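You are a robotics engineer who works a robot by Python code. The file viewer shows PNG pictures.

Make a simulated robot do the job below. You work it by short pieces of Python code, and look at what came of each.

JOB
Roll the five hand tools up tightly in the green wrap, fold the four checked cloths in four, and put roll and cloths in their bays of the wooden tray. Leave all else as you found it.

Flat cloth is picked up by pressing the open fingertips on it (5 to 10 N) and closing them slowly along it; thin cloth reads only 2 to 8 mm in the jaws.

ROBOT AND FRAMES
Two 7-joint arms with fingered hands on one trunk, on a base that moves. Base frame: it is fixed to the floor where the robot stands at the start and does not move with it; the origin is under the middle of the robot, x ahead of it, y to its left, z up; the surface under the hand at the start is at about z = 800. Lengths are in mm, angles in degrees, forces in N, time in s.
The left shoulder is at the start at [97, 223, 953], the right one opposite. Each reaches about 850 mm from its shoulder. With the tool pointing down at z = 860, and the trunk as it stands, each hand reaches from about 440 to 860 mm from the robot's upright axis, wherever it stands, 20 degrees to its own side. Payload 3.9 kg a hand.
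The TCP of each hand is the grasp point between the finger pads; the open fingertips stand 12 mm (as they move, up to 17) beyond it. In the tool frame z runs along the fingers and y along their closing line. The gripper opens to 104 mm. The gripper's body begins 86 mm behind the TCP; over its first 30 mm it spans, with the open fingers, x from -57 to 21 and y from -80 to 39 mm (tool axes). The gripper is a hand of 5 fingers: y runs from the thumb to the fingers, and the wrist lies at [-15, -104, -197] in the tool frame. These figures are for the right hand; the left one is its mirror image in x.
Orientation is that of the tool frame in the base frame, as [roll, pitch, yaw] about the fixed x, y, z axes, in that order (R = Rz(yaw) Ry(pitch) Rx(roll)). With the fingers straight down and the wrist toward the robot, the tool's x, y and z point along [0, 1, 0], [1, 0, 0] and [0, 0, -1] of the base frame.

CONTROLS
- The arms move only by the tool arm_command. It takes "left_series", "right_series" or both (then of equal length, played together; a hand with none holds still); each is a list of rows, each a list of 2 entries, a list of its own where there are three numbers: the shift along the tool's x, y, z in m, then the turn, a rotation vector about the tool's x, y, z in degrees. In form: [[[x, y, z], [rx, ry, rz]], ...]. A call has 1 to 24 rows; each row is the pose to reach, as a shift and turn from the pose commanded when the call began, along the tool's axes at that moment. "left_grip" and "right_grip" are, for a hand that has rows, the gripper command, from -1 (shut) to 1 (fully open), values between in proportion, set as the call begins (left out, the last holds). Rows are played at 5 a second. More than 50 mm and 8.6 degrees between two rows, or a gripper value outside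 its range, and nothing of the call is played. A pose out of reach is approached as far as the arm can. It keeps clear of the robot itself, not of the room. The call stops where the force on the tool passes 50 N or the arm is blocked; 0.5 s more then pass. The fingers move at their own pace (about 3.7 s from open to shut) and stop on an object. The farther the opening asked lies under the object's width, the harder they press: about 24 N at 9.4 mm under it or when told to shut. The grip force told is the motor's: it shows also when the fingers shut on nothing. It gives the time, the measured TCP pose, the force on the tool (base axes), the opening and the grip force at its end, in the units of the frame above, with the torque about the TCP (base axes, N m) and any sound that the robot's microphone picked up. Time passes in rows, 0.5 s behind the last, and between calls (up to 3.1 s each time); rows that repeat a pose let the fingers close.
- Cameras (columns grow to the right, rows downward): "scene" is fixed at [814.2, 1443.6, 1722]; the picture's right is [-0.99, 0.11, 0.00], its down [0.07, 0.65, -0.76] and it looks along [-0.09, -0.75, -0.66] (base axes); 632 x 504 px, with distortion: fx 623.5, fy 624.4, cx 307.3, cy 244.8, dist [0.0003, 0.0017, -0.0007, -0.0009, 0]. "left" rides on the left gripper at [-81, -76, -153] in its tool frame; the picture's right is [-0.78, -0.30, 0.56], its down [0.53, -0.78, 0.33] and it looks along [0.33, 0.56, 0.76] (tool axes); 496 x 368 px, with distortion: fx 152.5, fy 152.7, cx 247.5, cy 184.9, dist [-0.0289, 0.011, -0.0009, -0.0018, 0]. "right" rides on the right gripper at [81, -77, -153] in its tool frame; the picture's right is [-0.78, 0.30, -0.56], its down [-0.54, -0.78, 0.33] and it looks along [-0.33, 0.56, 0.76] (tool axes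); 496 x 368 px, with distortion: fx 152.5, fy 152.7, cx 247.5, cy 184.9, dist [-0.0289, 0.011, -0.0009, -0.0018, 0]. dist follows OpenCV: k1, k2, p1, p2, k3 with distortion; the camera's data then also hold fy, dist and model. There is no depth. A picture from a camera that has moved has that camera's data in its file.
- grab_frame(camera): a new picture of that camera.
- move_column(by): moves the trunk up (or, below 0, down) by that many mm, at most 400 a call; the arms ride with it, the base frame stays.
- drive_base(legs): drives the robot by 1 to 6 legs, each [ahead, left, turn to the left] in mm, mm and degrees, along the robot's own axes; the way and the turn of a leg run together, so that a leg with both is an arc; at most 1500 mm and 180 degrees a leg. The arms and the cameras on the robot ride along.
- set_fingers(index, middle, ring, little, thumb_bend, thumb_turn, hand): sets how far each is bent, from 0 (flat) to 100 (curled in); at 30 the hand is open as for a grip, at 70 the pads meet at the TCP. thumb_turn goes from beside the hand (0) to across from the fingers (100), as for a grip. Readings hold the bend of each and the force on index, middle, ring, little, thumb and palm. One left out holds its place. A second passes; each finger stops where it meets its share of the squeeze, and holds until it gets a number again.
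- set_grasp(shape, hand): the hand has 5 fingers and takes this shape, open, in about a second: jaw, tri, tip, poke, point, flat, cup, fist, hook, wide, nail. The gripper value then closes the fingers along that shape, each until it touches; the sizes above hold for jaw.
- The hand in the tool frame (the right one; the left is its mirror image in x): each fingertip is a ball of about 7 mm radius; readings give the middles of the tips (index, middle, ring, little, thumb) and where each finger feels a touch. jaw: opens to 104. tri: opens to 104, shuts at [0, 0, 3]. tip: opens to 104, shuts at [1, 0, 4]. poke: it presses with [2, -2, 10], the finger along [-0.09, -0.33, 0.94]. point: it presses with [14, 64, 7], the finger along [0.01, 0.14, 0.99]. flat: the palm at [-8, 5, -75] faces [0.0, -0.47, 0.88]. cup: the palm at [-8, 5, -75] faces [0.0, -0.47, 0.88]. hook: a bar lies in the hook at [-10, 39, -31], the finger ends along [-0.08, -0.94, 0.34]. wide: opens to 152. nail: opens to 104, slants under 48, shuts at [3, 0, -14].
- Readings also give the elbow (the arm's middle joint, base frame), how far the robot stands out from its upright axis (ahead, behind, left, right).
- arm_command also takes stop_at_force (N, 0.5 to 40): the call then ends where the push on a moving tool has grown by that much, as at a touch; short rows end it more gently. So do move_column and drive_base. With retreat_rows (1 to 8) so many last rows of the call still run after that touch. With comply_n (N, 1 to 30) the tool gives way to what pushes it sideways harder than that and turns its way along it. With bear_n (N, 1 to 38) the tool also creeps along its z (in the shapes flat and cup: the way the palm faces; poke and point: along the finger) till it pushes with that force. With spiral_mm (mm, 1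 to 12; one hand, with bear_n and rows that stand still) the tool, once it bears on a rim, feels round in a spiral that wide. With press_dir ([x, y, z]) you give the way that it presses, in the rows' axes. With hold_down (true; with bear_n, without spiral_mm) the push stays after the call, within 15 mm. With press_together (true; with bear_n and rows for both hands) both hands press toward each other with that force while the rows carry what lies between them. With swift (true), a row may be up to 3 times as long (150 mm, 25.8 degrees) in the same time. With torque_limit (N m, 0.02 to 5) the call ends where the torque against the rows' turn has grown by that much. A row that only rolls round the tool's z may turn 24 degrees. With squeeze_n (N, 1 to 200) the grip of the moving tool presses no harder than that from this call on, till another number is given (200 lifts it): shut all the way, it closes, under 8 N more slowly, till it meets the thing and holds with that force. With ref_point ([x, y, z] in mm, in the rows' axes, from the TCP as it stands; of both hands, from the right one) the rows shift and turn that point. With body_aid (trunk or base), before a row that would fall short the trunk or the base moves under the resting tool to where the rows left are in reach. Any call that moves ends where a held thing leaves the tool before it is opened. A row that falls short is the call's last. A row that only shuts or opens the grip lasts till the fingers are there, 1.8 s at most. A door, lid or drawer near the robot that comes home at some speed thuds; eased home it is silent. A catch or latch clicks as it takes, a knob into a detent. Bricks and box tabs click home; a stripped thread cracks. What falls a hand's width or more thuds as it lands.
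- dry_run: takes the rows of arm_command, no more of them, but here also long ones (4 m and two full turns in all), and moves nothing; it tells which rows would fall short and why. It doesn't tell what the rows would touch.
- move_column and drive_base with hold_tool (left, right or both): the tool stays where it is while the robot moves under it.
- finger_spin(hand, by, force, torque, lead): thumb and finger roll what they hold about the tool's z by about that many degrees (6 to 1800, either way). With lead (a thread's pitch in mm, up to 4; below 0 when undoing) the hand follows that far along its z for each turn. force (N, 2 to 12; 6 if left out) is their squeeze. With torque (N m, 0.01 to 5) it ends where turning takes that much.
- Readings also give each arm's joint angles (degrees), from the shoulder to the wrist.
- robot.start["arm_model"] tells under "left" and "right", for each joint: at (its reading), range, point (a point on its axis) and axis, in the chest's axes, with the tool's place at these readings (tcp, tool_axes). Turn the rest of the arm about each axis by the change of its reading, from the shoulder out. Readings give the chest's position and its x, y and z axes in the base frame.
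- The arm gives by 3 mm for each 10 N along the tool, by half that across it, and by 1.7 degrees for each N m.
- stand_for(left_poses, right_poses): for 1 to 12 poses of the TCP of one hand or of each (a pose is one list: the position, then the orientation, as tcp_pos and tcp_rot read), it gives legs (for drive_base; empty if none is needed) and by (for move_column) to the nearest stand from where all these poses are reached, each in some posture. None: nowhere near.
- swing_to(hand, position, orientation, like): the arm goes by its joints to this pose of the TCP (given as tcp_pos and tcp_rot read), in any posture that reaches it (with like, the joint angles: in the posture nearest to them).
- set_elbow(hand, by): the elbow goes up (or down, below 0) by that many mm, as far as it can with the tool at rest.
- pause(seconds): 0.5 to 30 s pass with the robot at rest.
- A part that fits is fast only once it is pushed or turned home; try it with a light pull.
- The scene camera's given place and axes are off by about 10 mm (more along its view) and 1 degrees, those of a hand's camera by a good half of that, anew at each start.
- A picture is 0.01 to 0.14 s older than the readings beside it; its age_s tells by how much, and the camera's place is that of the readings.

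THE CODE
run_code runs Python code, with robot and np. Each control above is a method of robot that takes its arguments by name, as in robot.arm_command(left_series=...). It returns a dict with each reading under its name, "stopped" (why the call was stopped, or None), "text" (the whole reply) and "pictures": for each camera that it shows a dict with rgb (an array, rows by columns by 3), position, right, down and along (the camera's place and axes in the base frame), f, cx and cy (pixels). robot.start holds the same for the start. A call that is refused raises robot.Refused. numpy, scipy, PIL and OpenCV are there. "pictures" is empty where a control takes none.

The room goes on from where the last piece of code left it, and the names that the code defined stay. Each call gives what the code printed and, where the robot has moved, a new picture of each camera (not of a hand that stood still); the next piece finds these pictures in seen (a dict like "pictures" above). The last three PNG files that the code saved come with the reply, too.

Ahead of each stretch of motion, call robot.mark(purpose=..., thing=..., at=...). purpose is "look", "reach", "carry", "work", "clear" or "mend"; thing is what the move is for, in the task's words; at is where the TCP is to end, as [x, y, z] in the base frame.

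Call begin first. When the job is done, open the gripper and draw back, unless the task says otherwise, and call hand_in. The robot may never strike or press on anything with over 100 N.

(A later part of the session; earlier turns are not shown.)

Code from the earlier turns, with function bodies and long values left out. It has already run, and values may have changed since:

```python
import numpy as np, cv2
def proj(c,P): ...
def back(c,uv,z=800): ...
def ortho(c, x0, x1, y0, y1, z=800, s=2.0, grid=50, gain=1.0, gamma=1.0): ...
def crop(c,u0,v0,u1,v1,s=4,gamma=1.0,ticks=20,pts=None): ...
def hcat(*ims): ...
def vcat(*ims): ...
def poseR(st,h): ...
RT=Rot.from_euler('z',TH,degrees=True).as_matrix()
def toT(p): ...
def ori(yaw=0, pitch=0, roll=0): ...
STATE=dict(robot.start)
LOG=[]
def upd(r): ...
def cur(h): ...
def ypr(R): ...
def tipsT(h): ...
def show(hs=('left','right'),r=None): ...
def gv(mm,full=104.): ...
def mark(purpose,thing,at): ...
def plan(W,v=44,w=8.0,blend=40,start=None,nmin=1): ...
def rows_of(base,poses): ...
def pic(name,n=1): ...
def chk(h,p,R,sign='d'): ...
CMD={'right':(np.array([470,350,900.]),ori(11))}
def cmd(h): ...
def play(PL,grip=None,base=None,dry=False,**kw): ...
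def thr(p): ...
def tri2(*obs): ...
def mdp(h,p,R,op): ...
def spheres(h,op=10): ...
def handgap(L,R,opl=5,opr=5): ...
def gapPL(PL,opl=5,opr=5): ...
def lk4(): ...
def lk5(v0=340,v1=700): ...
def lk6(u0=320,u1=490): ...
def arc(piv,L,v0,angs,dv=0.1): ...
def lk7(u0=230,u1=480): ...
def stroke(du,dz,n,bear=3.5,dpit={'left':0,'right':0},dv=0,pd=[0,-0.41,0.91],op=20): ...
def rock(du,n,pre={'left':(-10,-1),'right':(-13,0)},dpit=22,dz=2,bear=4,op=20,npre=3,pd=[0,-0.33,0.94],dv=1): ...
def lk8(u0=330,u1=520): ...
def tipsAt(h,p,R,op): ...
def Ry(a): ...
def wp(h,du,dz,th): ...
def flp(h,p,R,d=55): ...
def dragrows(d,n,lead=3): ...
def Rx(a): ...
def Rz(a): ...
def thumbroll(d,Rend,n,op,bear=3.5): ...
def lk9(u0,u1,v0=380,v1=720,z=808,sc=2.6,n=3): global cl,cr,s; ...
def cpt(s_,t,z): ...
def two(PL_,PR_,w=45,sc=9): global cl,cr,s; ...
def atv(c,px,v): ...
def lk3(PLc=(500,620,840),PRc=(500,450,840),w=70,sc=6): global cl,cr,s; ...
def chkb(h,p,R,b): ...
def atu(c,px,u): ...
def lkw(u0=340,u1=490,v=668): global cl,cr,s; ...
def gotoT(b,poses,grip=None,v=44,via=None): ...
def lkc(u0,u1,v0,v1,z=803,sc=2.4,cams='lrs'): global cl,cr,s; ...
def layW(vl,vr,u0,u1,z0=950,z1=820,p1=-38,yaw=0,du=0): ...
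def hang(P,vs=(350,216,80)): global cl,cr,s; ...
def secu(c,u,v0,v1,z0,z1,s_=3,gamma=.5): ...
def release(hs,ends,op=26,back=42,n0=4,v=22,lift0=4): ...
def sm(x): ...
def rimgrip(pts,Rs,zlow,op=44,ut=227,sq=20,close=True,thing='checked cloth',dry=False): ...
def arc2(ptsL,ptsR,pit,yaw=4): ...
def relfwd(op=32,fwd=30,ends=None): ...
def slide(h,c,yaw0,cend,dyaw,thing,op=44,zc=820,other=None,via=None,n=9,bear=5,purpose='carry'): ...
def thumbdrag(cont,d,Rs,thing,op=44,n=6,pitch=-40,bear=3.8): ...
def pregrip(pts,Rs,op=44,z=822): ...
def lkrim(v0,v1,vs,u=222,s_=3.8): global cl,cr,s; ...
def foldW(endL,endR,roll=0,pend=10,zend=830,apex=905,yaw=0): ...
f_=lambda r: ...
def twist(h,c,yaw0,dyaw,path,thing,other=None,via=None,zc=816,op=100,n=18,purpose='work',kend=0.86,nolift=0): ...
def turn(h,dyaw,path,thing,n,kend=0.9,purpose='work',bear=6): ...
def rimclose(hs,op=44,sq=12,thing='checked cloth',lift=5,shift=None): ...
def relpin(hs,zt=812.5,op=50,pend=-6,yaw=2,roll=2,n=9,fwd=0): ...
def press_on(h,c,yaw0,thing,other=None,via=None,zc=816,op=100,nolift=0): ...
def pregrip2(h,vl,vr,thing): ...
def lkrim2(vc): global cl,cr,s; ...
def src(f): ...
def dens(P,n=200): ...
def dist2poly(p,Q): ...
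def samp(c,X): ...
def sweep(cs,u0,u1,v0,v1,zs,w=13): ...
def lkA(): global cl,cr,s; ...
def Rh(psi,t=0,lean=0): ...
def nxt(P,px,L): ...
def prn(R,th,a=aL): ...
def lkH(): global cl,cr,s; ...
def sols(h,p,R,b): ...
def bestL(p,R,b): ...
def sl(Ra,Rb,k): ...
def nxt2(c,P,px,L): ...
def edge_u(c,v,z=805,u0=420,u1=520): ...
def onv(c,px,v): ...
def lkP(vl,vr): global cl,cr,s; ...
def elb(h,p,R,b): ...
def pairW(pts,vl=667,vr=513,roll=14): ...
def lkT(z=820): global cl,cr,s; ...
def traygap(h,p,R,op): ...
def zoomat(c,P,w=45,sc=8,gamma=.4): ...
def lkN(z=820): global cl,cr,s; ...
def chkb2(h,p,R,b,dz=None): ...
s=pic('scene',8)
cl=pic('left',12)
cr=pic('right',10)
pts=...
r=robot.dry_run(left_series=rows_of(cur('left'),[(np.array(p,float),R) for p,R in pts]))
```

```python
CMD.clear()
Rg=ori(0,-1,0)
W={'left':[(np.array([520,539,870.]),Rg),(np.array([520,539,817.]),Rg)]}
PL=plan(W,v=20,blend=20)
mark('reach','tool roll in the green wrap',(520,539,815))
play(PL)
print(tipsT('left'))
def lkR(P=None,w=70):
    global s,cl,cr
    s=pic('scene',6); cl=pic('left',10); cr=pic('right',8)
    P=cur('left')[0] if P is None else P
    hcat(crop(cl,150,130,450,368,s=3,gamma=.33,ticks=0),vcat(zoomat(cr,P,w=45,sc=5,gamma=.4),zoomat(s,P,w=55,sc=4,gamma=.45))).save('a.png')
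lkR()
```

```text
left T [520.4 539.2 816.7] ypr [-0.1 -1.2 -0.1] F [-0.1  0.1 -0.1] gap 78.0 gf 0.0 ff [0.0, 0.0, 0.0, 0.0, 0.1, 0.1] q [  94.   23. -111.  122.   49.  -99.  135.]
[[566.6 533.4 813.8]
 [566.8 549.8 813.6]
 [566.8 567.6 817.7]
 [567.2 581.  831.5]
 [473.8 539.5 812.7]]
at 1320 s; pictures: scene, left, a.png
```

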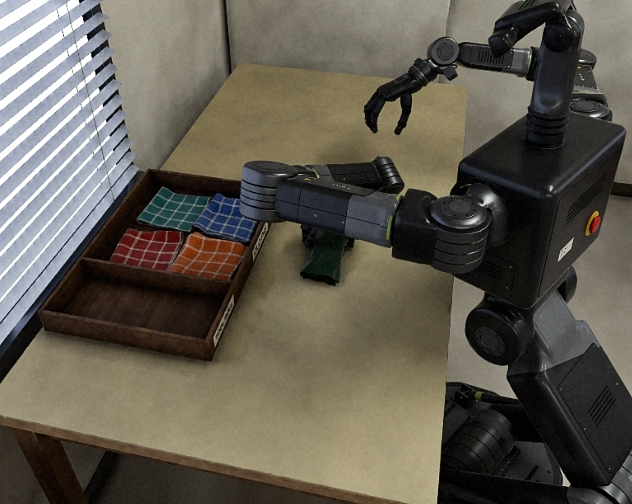

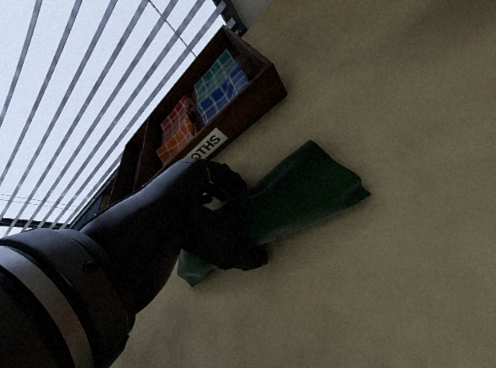

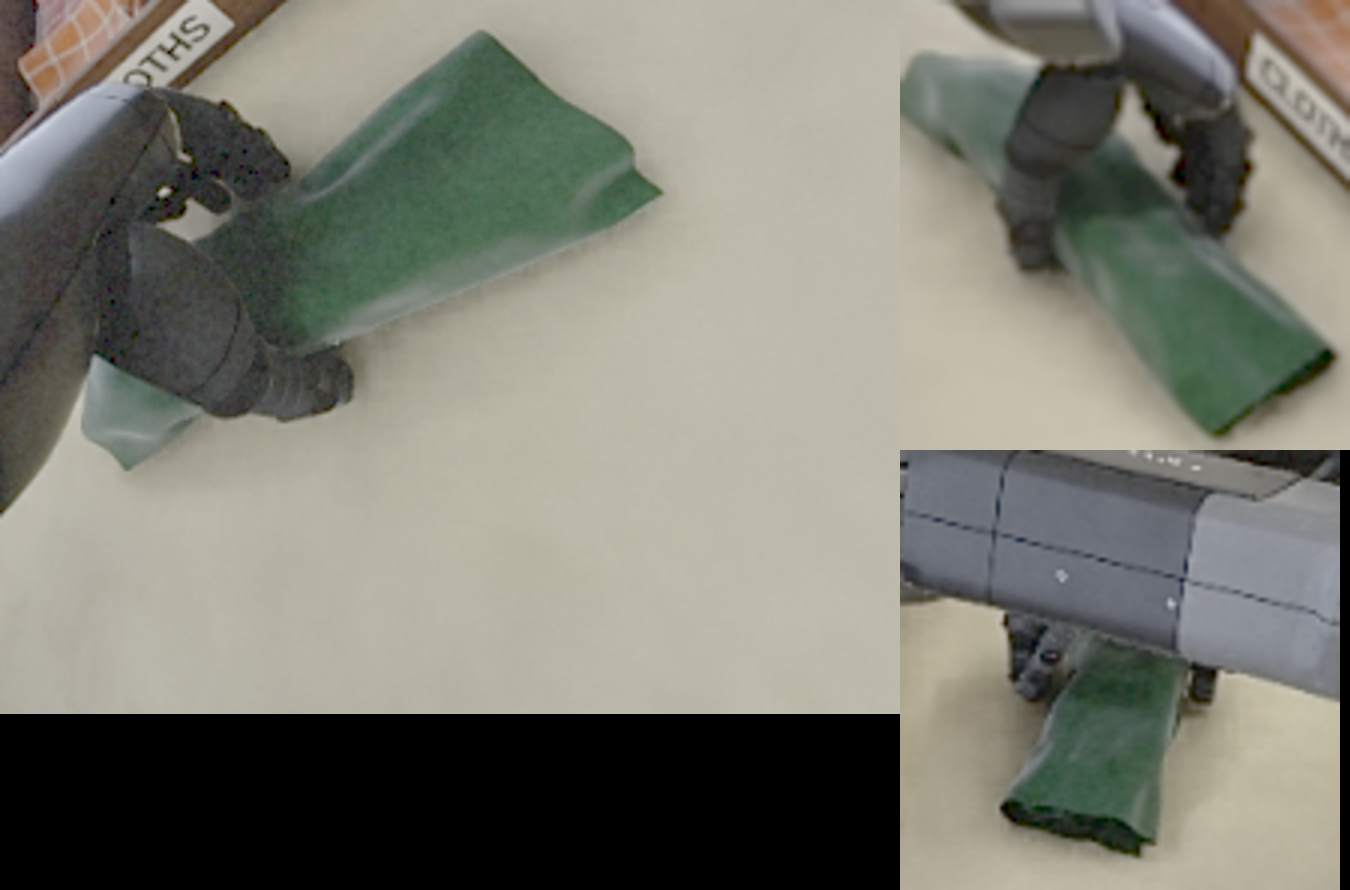

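```python
mark('work','tool roll in the green wrap',(520,539,813))
rows=[[[0,0,min(4.2,2.1*(i+1))/1000],[0,0,0]] for i in range(22)]
r=upd(robot.arm_command(left_series=rows,left_grip=gv(11),bear_n=3,squeeze_n=7)); CMD.pop('left',None); show(['left'],r)
print(tipsT('left'),STATE.get('left_touch'))
lkR()
```

```text
left T [520.6 539.2 812.4] ypr [-0.1 -1.  -0.1] F [-0.5  0.4  3.1] gap 27.6 gf 7.3 ff [0.1, 0.1, 0.1, 0.0, 3.2, 0.0] q [  93.   23. -111.  122.   49.  -99.  134.]
[[541.3 532.7 808.7]
 [535.7 550.7 809. ]
 [534.8 566.4 812.1]
 [534.6 581.5 824.9]
 [495.5 539.6 809.7]] [None, None, None, None, [0.5, -22.3, 0.2]]
at 1324 s; pictures: scene, left, a.png
```

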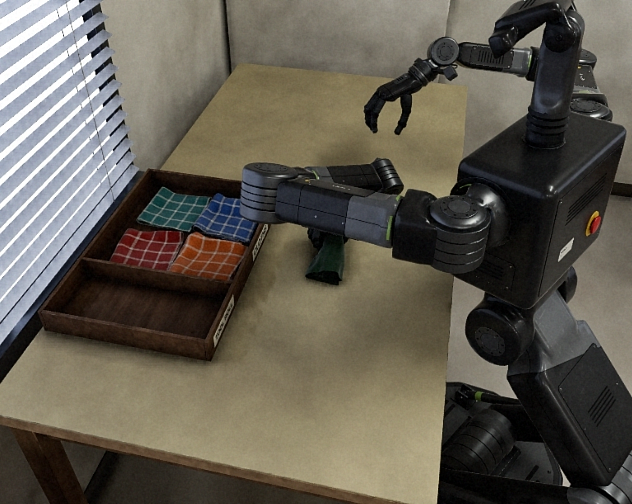

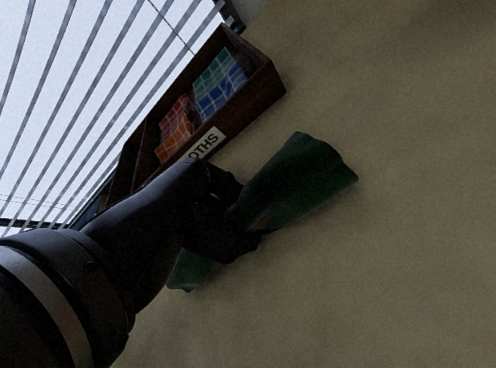

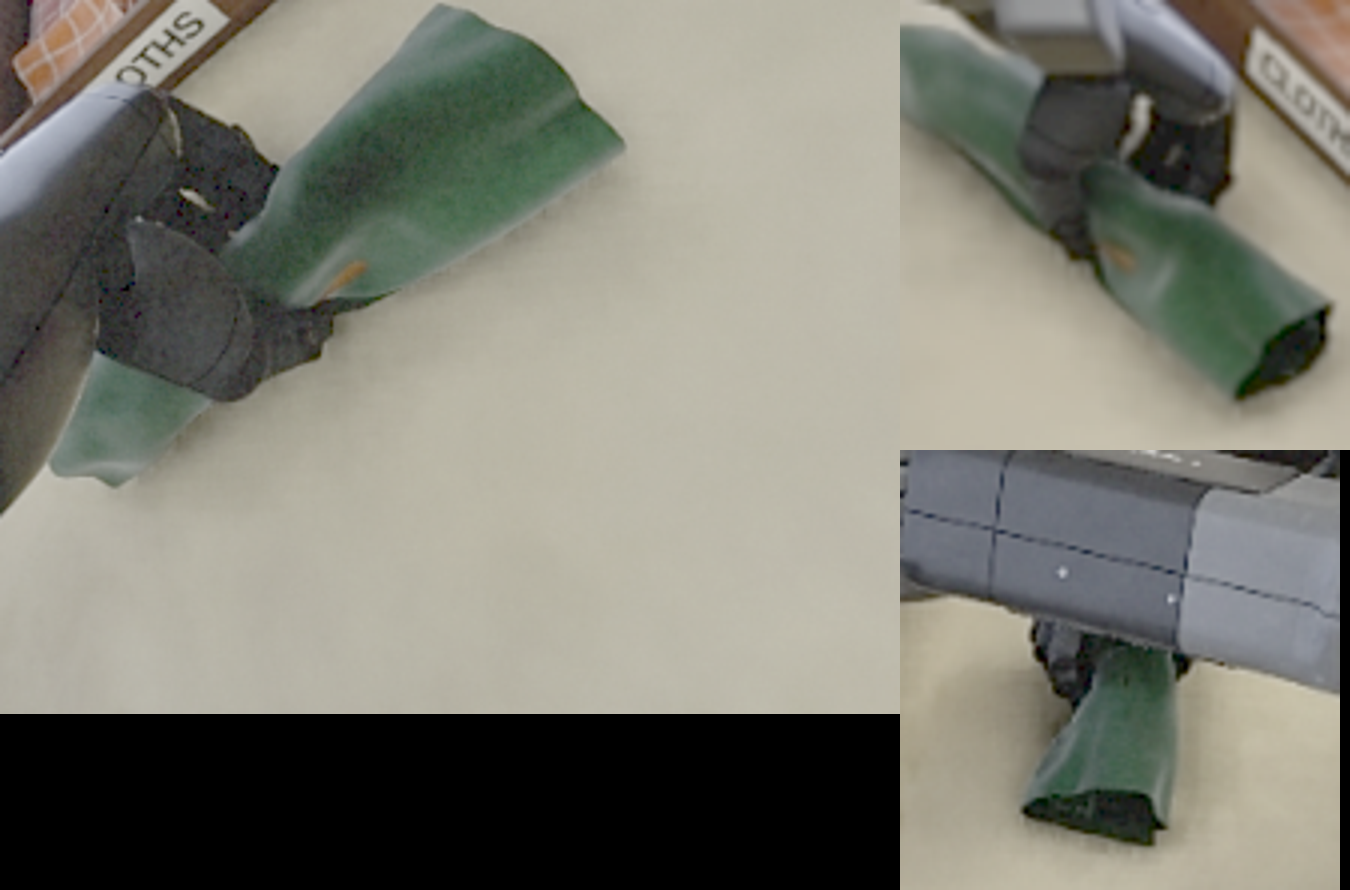

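```python
cl=pic('left',16); cr=pic('right',12)
hcat(crop(cl,225,180,305,260,s=9,gamma=.3,ticks=0),zoomat(cr,(510,500,815),w=28,sc=13,gamma=.36)).save('a.png')
x1=(150+345/3,130+278/3); P=cur('left')[0]; c0=np.asarray(proj(cr,P)).ravel(); print(c0)
x2=(int(c0[0])-45+(1118-900)/5,int(c0[1])-45+257/5)
print(tri2((cl,*x1),(cr,*x2)))
print(STATE['left_finger_gap'])
```

```text
[158.8 139.4]
(array([500.5, 516.7, 818.9]), [0.1, 0.1])
27.6
at 1324 s; pictures: a.png
```

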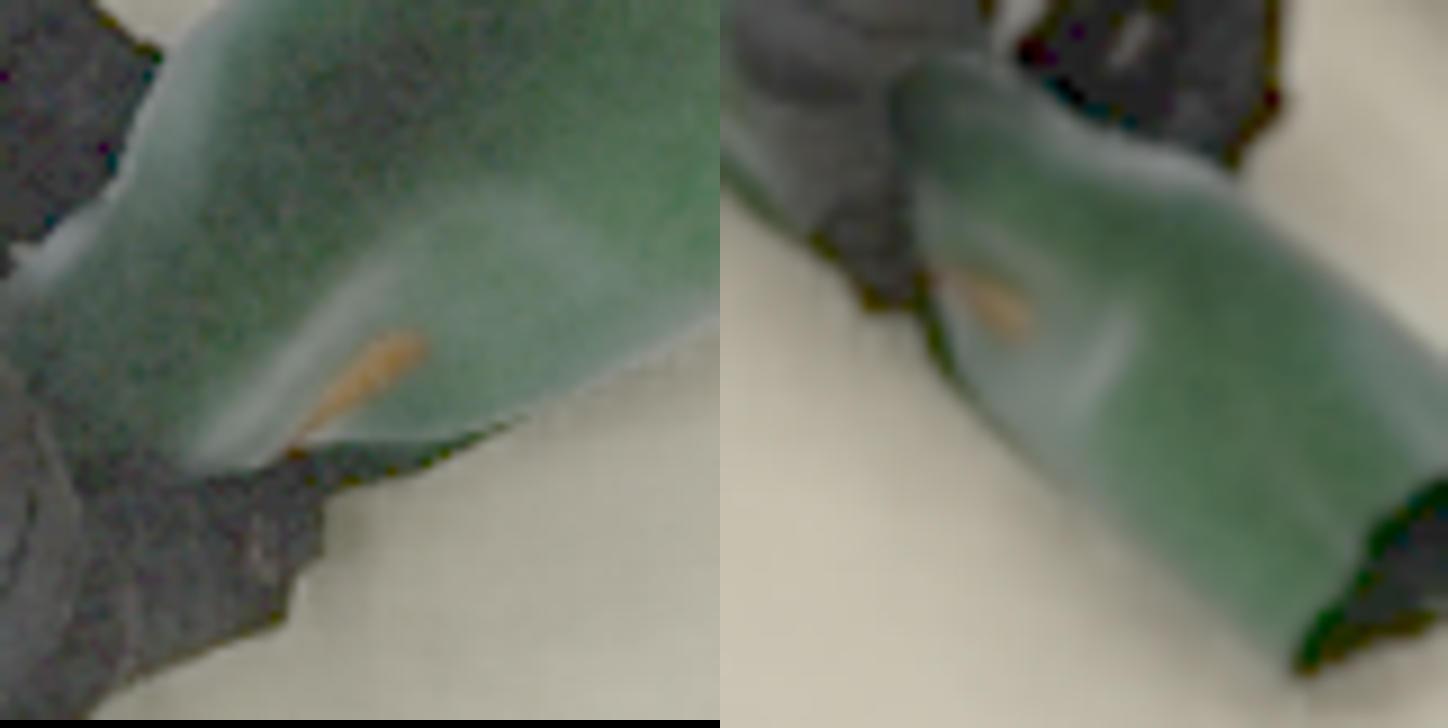

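```python
p,R=cur('left')
PL=plan({'left':[(np.array([520.5,539,852.]),Rg)]},v=8)
mark('carry','tool roll in the green wrap',(520,539,852))
play(PL)
print(tipsT('left'),STATE.get('left_touch'),RT.T@np.array(STATE['left_torque']))
lkR()
```

```text
left T [520.3 539.  851.2] ypr [-0.1 -1.1 -0. ] F [-0.3  0.1 -1.9] gap 17.5 gf 6.9 ff [0.0, 0.0, 0.1, 0.0, 1.0, 0.1] q [  96.   24. -107.  124.   54. -102.  132.]
[[532.9 532.7 847.3]
 [531.3 550.4 848.6]
 [530.7 567.7 850.4]
 [530.  581.9 863.5]
 [498.2 536.5 847.5]] [None, None, None, None, [0.2, -16.1, -1.3]] [-0.  -0.1  0. ]
at 1327 s; pictures: scene, left, a.png
```

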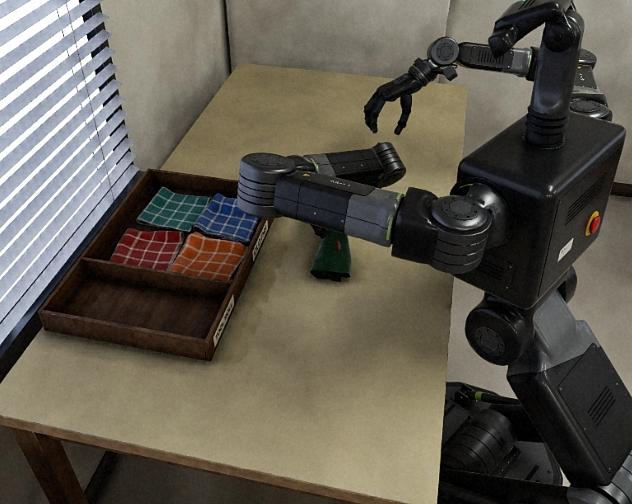

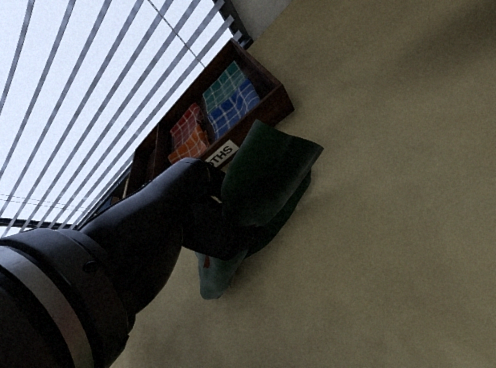

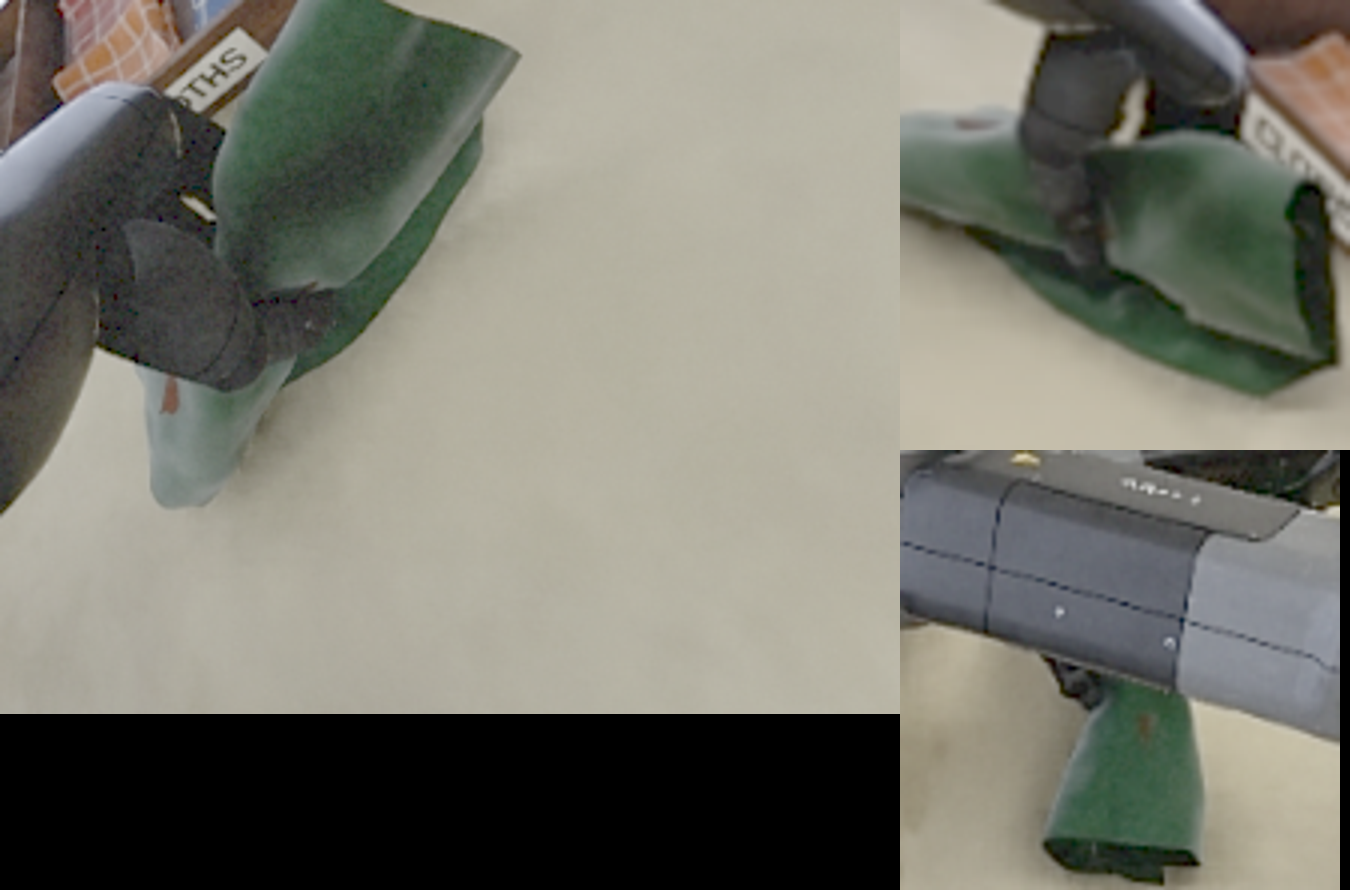

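```python
s=pic('scene',10); cl=pic('left',14); cr=pic('right',12)
vcat(hcat(ortho(cl,440,610,400,700,z=860,s=2.5,gamma=.33,grid=20),ortho(cr,440,610,400,700,z=860,s=2.5,gamma=.4,grid=20)),hcat(ortho(s,440,610,400,700,z=860,s=2.5,gamma=.45,grid=20),crop(cr,95,105,215,185,s=6,gamma=.38))).save('a.png')
hcat(crop(cl,180,105,340,315,s=4,gamma=.3),crop(s,295,220,365,295,s=10,gamma=.42)).save('b.png')
```

```text
at 1327 s; pictures: a.png, b.png
```

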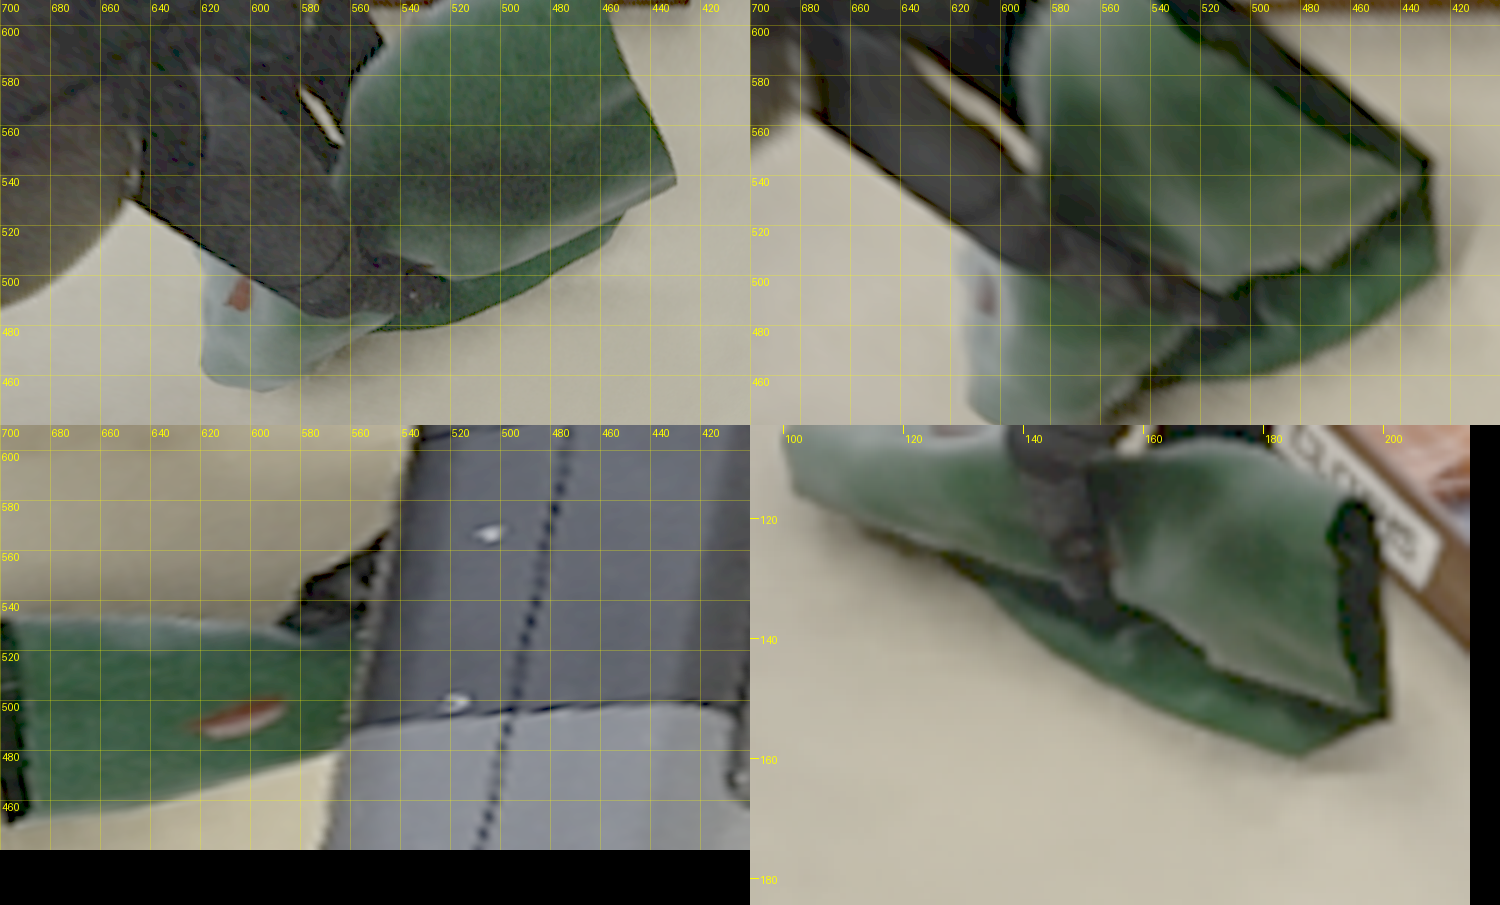

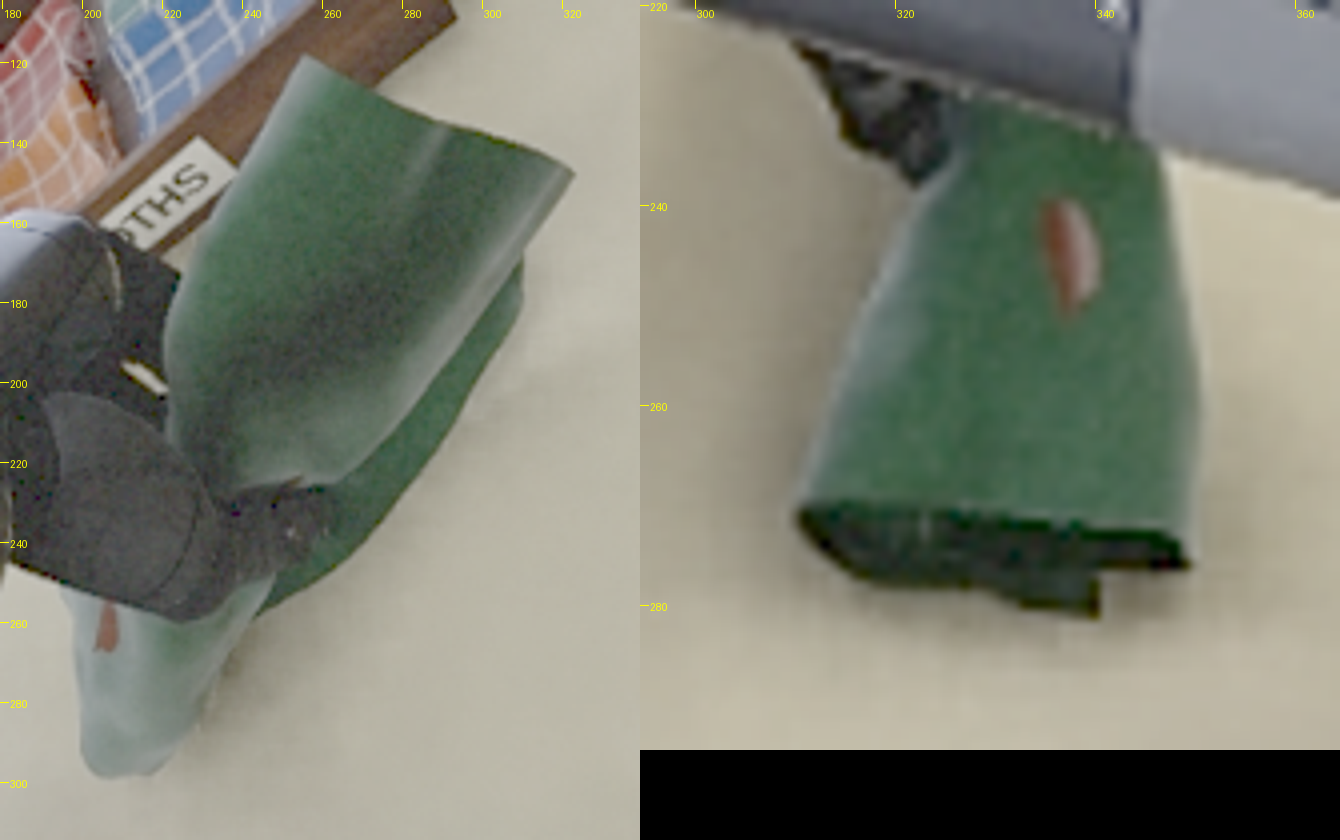

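```python
print('R near',tri2((cl,323,148),(cr,200.5,153)))
print('R far',tri2((cl,255.5,118.5),(cr,194,117)))
print('tail R',tri2((cl,310,180),(cr,186,159.5)))
print('red',tri2((cl,206,261),(s,337.5,246)))
print('L near',tri2((cl,216,297),(s,349,275.5)),tri2((cr,101.5,115),(s,349,275.5)))
print('L top',tri2((cl,201,294),(s,340,271)))
print(np.asarray(proj(cr,np.array([495,610,865.]))))
hcat(crop(cr,90,85,160,150,s=10,gamma=.38)).save('a.png')
```

```text
R near (array([540.7, 428.2, 859.9]), [3.6, 3.6])
R far (array([536.8, 463.2, 932.4]), [2.7, 2.7])
tail R (array([536.5, 455.8, 815.2]), [0.1, 0.1])
red (array([492.9, 605.6, 858.4]), [0.5, 0.5])
L near (array([457.9, 643.7, 812.4]), [0.3, 0.3]) (array([456.2, 644. , 811.9]), [2.0, 2.0])
L top (array([471.5, 653.6, 829.9]), [5.3, 5.3])
[[128.8 101.8]]
at 1327 s; pictures: a.png
```

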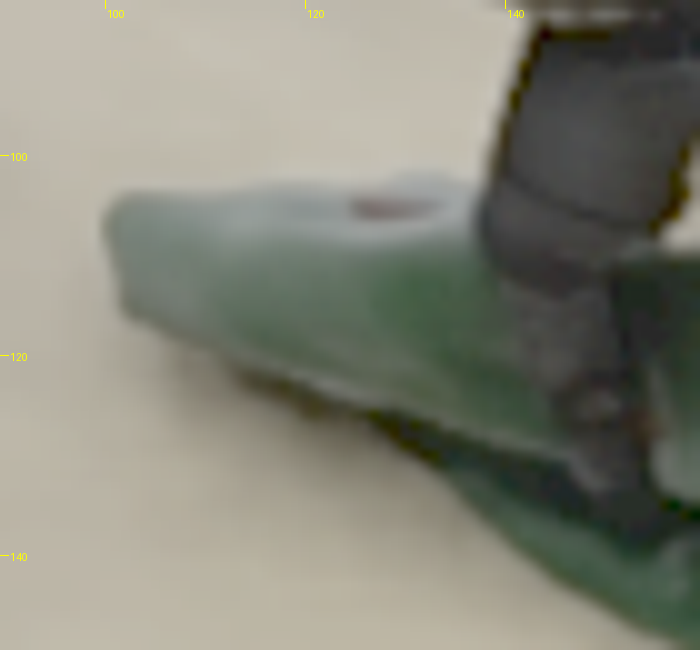

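```python
PL=plan({'left':[(np.array([520.5,539,872.]),ori(0,-1,16))]},v=8,w=3.0,start={'left':cmd('left')}); print(len(PL['left']))
r=play(PL,dry=True)
if 'every row is in reach' in r['text']:
    mark('carry','tool roll in the green wrap',(520,539,872))
    play(PL)
    print(tipsT('left'),STATE.get('left_touch'),(RT.T@np.array(STATE['left_torque'])).tolist())
    s=pic('scene',10); cl=pic('left',14); cr=pic('right',12)
    vcat(hcat(crop(cl,180,105,340,315,s=3.5,gamma=.3),crop(s,295,210,365,285,s=9.8,gamma=.42)),crop(cr,90,75,225,175,s=6,gamma=.38)).save('a.png')
```

```text
7
dry 7 every row is in reach
left fingertips at the last pose, as now bent (base frame): [[673.0, 344.0, 866.0], [675.0, 360.0, 871.0], [681.0, 375.0, 878.0], [683.0, 386.0, 895.0], [641.0, 358.0, 868.0]]
left T [520.3 539.7 871.1] ypr [ 0.1 -0.9 15.9] F [-0.1  0.2 -2.2] gap 16.4 gf 6.4 ff [0.0, 0.0, 0.0, 0.1, 1.2, 0.0] q [ 109.   12. -115.  114.   74. -100.  126.]
[[532.9 534.9 865.6]
 [531.3 552.2 870.8]
 [530.5 567.7 878.2]
 [528.5 578.2 894.8]
 [498.2 538.2 866.9]] [None, None, None, None, [0.4, -17.0, -1.3]] [-0.05088305109021027, -0.03756214998839992, 0.01]
at 1331 s; pictures: scene, left, a.png
```

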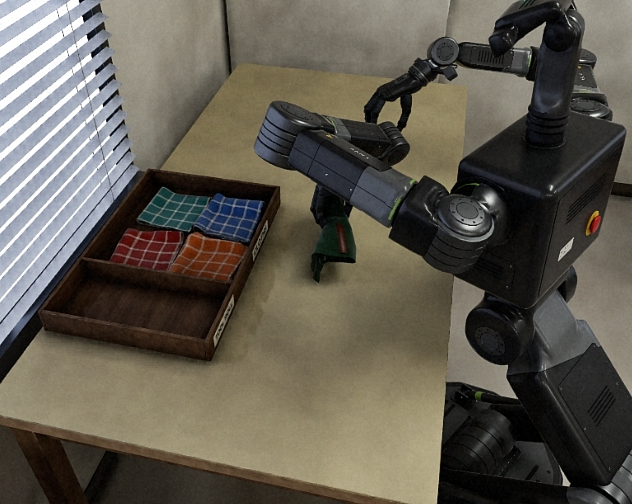

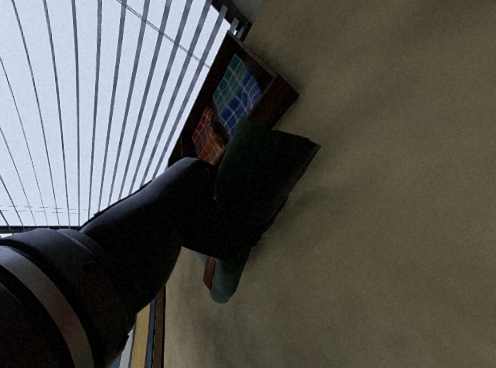

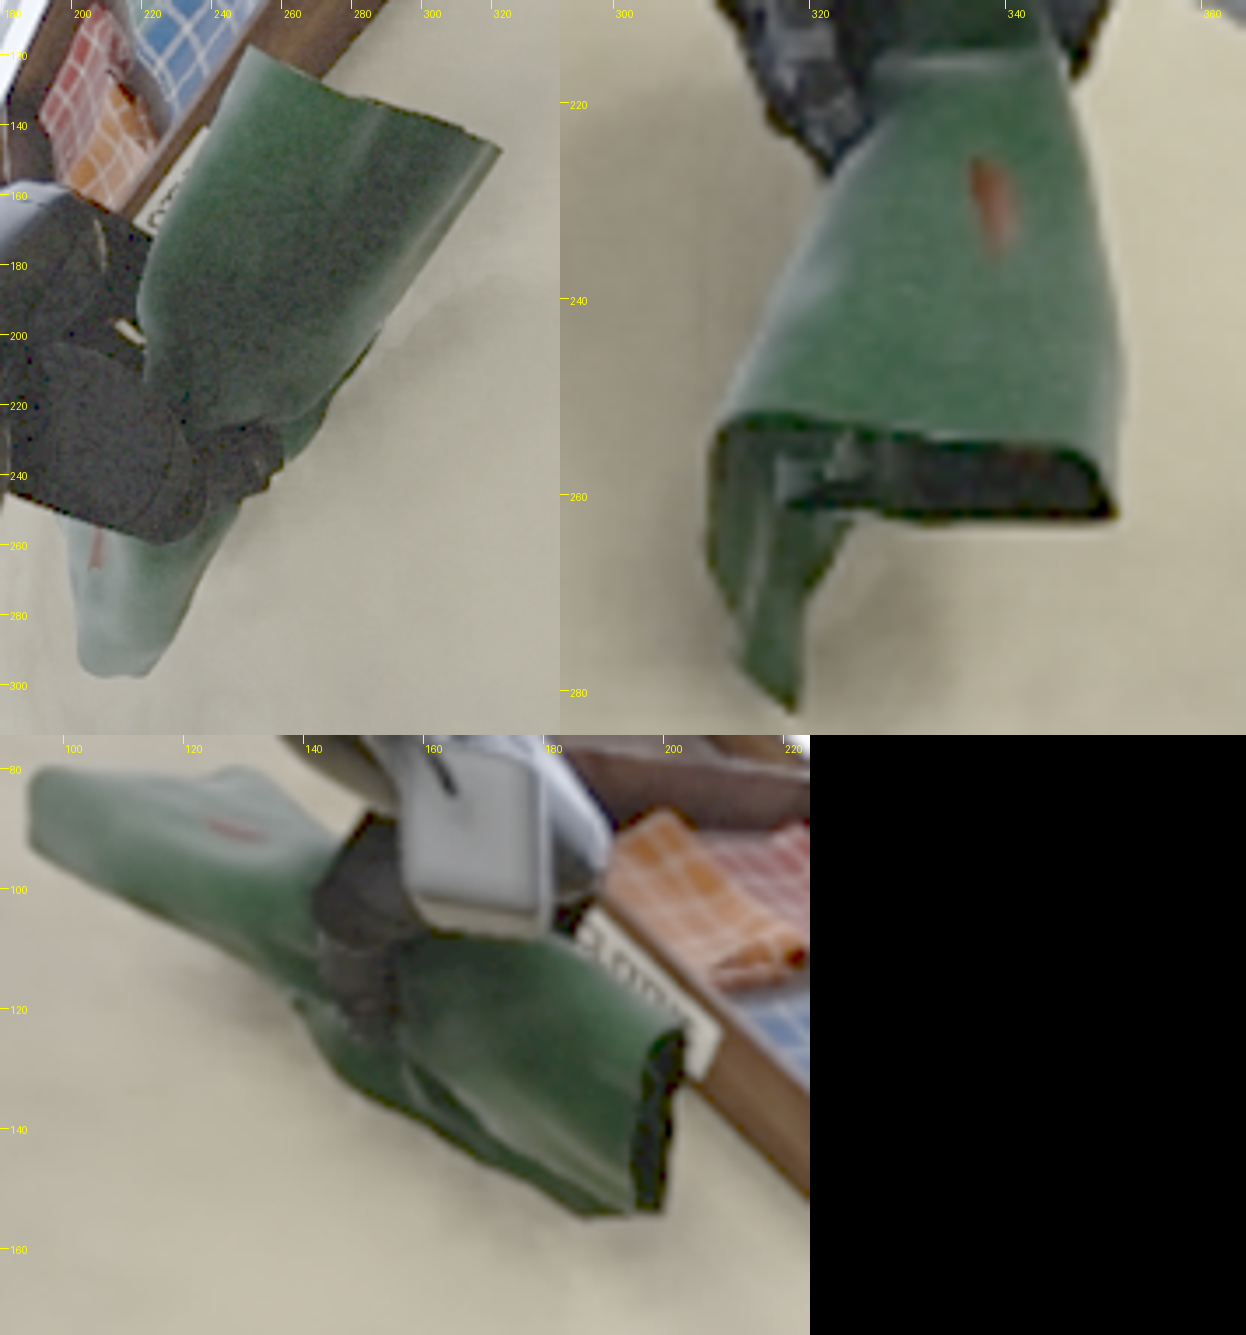

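```python
PT={}
PT['Rlow']=tri2((cl,323,147.5),(cr,199.5,154))
PT['Rtop']=tri2((cl,251,117),(cr,202,123))
PT['red']=tri2((cl,207,261),(s,339,231))
PT['Lnear']=tri2((cl,221,296),(s,351.5,262))
PT['Lnear2']=tri2((cr,94.5,93),(s,351.5,262))
PT['Lfar']=tri2((cr,130,80),(s,313,252))
for k,v in PT.items(): print(k,v)
for z in (802,810,820): print(z,np.asarray(back(s,(318.5,282),float(z))).ravel(), np.asarray(back(cr,(187,155),float(z+10))).ravel())
print(np.asarray(proj(cr,np.array([[520,655,810.],[520,655,850.],[530,655,880.]]))))
crop(cr,90,60,225,175,s=9,gamma=.36).save('a.png')
```

```text
Rlow (array([538.7, 429.8, 856. ]), [4.6, 4.6])
Rtop (array([541.6, 445.5, 930.6]), [1.8, 1.8])
red (array([491.9, 600. , 896.1]), [0.5, 0.5])
Lnear (array([455. , 647.9, 856.3]), [1.0, 1.0])
Lnear2 (array([453.4, 650.2, 858. ]), [0.3, 0.3])
Lfar (array([531.4, 665.5, 881.5]), [3.0, 3.0])
802 [520.6 667.9 802. ] [551.  469.6 812. ]
810 [518.9 676.2 810. ] [544.7 463.8 820. ]
820 [516.8 686.4 820. ] [536.8 456.6 830. ]
[[130.6 110.6]
 [129.6  95.6]
 [133.4  83.1]]
at 1331 s; pictures: a.png
```

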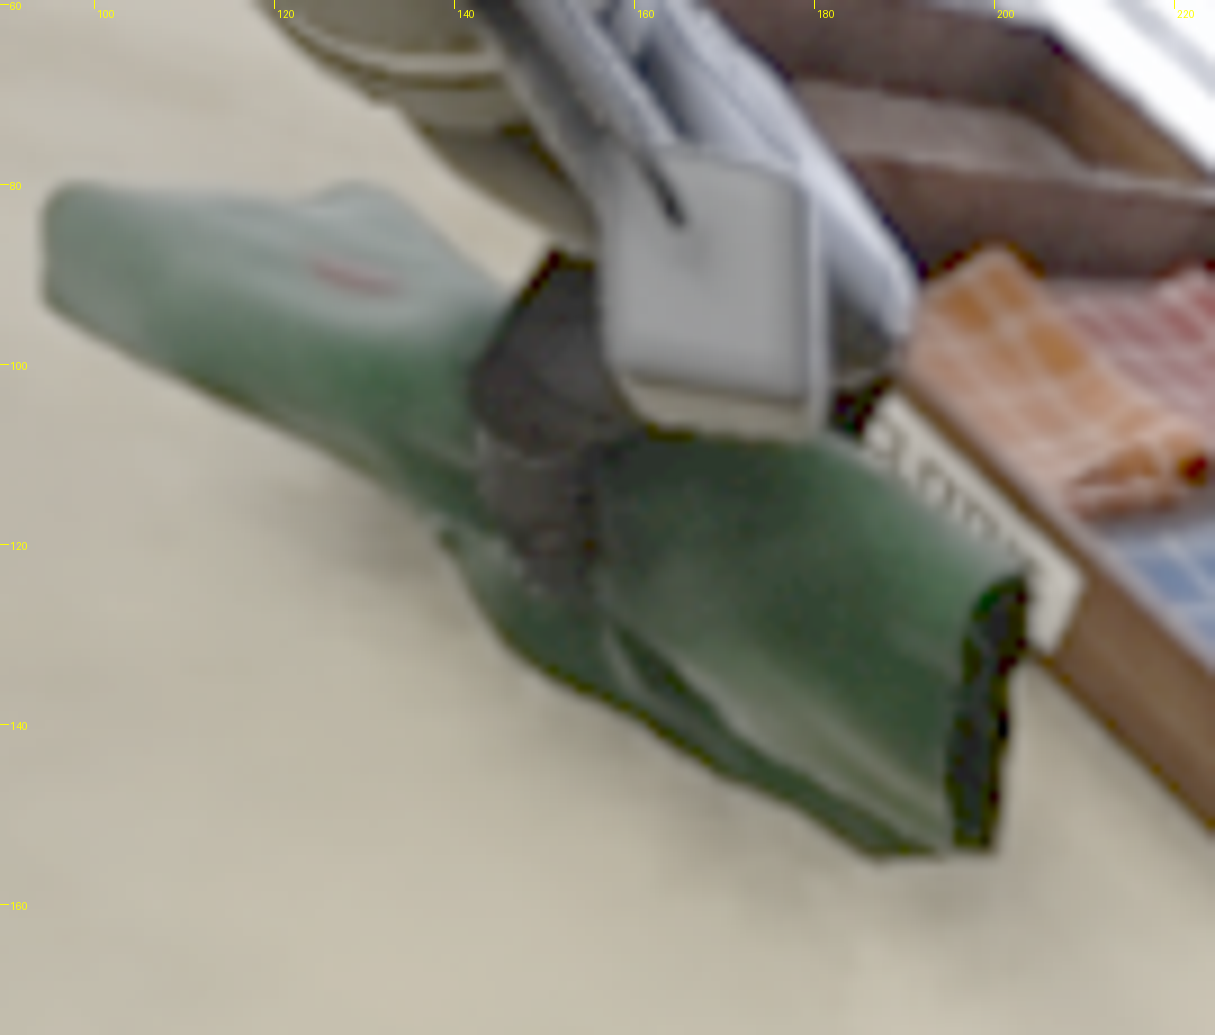

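```python
p0,R0_=cur('left')
ptsR=np.array([[539,430,856],[541,445,931],[454,649,857],[458,652,880],[531,665,881],[535,660,850],[520,665,805],[540,460,826]],float)
LOC=(ptsR-p0)@R0_
def rollpts(p,R): return (np.array(p,float)+LOC@R.T).round()
for P,R in (((838,868,885),ori(-101,10,19)),((838,862,866),ori(-101,10,19)),((838,846,850),ori(-101,7,19)),((838,832,832),ori(-101,0,19)),((838,830,824),ori(-101,-6,19))):
    print(P,traygap('left',np.array(P,float),R,17),chk('left',np.array(P,float),R)[:1] if chk('left',np.array(P,float),R) else None); print(rollpts(P,R).tolist())
for op in (40,55,66):
    for z in (824,832,840):
        print(op,z,[(v,pt,traygap('left',np.array((838,v,z),float),ori(-101,pt,19),op)[0]) for pt in (0,-6) for v in (825,832,839)])
Wc=[(np.array([522,541,925.]),ori(0,-1,18)),(np.array([560,590,948.]),ori(-14,0,18)),(np.array([650,710,950.]),ori(-42,3,19)),(np.array([750,820,950.]),ori(-74,7,19)),(np.array([832,870,945.]),ori(-99,10,19)),(np.array([838,870,895.]),ori(-101,10,19))]
Wl=[(np.array([838,862,866.]),ori(-101,10,19)),(np.array([838,846,850.]),ori(-101,7,19)),(np.array([838,832,832.]),ori(-101,0,19)),(np.array([838,830,824.]),ori(-101,-6,19))]
PL=plan({'left':Wc+Wl},v=24,w=4.5,blend=30,start={'left':cmd('left')}); r=play(PL,dry=True)
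```

```text
(838, 868, 885) (35.1, 4, 29) (46,)
[[729.0, 875.0, 861.0], [736.0, 857.0, 935.0], [959.0, 912.0, 889.0], [959.0, 904.0, 911.0], [958.0, 831.0, 899.0], [955.0, 833.0, 868.0], [967.0, 855.0, 827.0], [760.0, 873.0, 833.0]]
(838, 862, 866) (31.1, 4, 29) (48,)
[[729.0, 869.0, 842.0], [736.0, 851.0, 916.0], [959.0, 906.0, 870.0], [959.0, 898.0, 892.0], [958.0, 825.0, 880.0], [955.0, 827.0, 849.0], [967.0, 849.0, 808.0], [760.0, 867.0, 814.0]]
(838, 846, 850) (34.5, 4, 30) (50,)
[[728.0, 851.0, 827.0], [737.0, 837.0, 901.0], [959.0, 891.0, 851.0], [959.0, 883.0, 873.0], [958.0, 810.0, 865.0], [955.0, 811.0, 834.0], [966.0, 830.0, 791.0], [760.0, 848.0, 798.0]]
(838, 832, 832) (20.8, 3, 11) (46,)
[[728.0, 835.0, 811.0], [738.0, 830.0, 886.0], [959.0, 876.0, 825.0], [959.0, 872.0, 848.0], [958.0, 797.0, 848.0], [954.0, 795.0, 817.0], [965.0, 809.0, 773.0], [759.0, 828.0, 782.0]]
(838, 830, 824) (18.8, 4, 32) (45,)
[[727.0, 831.0, 805.0], [739.0, 833.0, 880.0], [958.0, 873.0, 810.0], [960.0, 871.0, 833.0], [959.0, 797.0, 842.0], [954.0, 791.0, 811.0], [963.0, 801.0, 765.0], [758.0, 821.0, 777.0]]
40 824 [(825, 0, 1.8), (832, 0, 8.8), (839, 0, 9.7), (825, -6, 5.3), (832, -6, 10.6), (839, -6, 3.7)]
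40 832 [(825, 0, 3.4), (832, 0, 9.8), (839, 0, 14.2), (825, -6, 7.2), (832, -6, 13.2), (839, -6, 7.3)]
40 840 [(825, 0, 5.5), (832, 0, 12.3), (839, 0, 19.2), (825, -6, 9.1), (832, -6, 15.6), (839, -6, 12.8)]
55 824 [(825, 0, -5.5), (832, 0, 1.5), (839, 0, 5.2), (825, -6, -1.7), (832, -6, 5.1), (839, -6, -1.3)]
55 832 [(825, 0, -2.5), (832, 0, 3.1), (839, 0, 9.5), (825, -6, -0.1), (832, -6, 6.9), (839, -6, 3.1)]
55 840 [(825, 0, -1.2), (832, 0, 5.2), (839, 0, 12.0), (825, -6, 3.0), (832, -6, 9.2), (839, -6, 9.4)]
66 824 [(825, 0, -10.0), (832, 0, -3.9), (839, 0, 2.2), (825, -6, -5.8), (832, -6, 0.0), (839, -6, -5.0)]
66 832 [(825, 0, -7.9), (832, 0, -1.3), (839, 0, 4.5), (825, -6, -5.2), (832, -6, 1.6), (839, -6, 0.3)]
66 840 [(825, 0, -5.0), (832, 0, 0.2), (839, 0, 6.7), (825, -6, -1.9), (832, -6, 4.7), (839, -6, 7.4)]
dry 33 every row is in reach
left fingertips at the last pose, as now bent (base frame): [[1045.0, 525.0, 819.0], [1059.0, 516.0, 824.0], [1073.0, 511.0, 832.0], [1083.0, 511.0, 849.0], [1062.0, 548.0, 818.0]]
at 1332 s; pictures: scene, left
```

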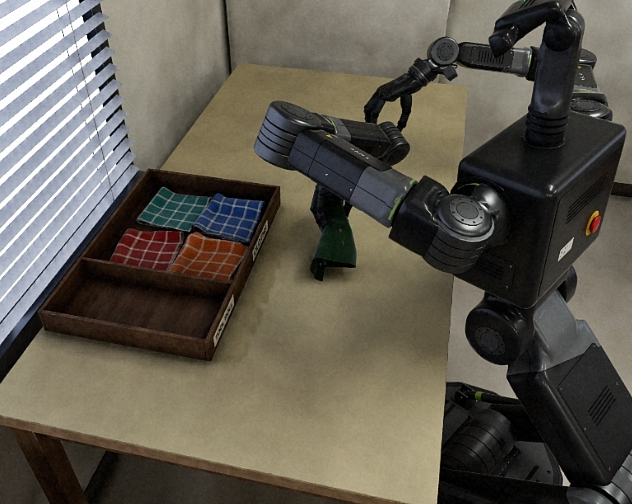

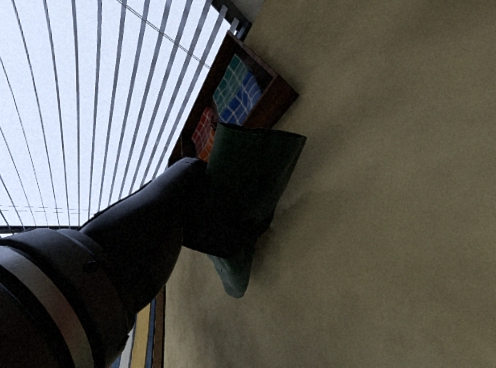

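```python
s=pic('scene',10); cl=pic('left',14); cr=pic('right',12)
vcat(hcat(crop(cl,180,105,340,315,s=3.5,gamma=.3),crop(s,295,210,365,290,s=9.2,gamma=.42)),crop(cr,85,70,225,175,s=6,gamma=.38)).save('a.png')
r=robot.grab_frame(camera='left'); print({k:v for k,v in r.items() if k not in ('pictures',)})
```

```text
{'stopped': None, 'text': 'taken', 'taken': ''}
at 1332 s; pictures: a.png
```

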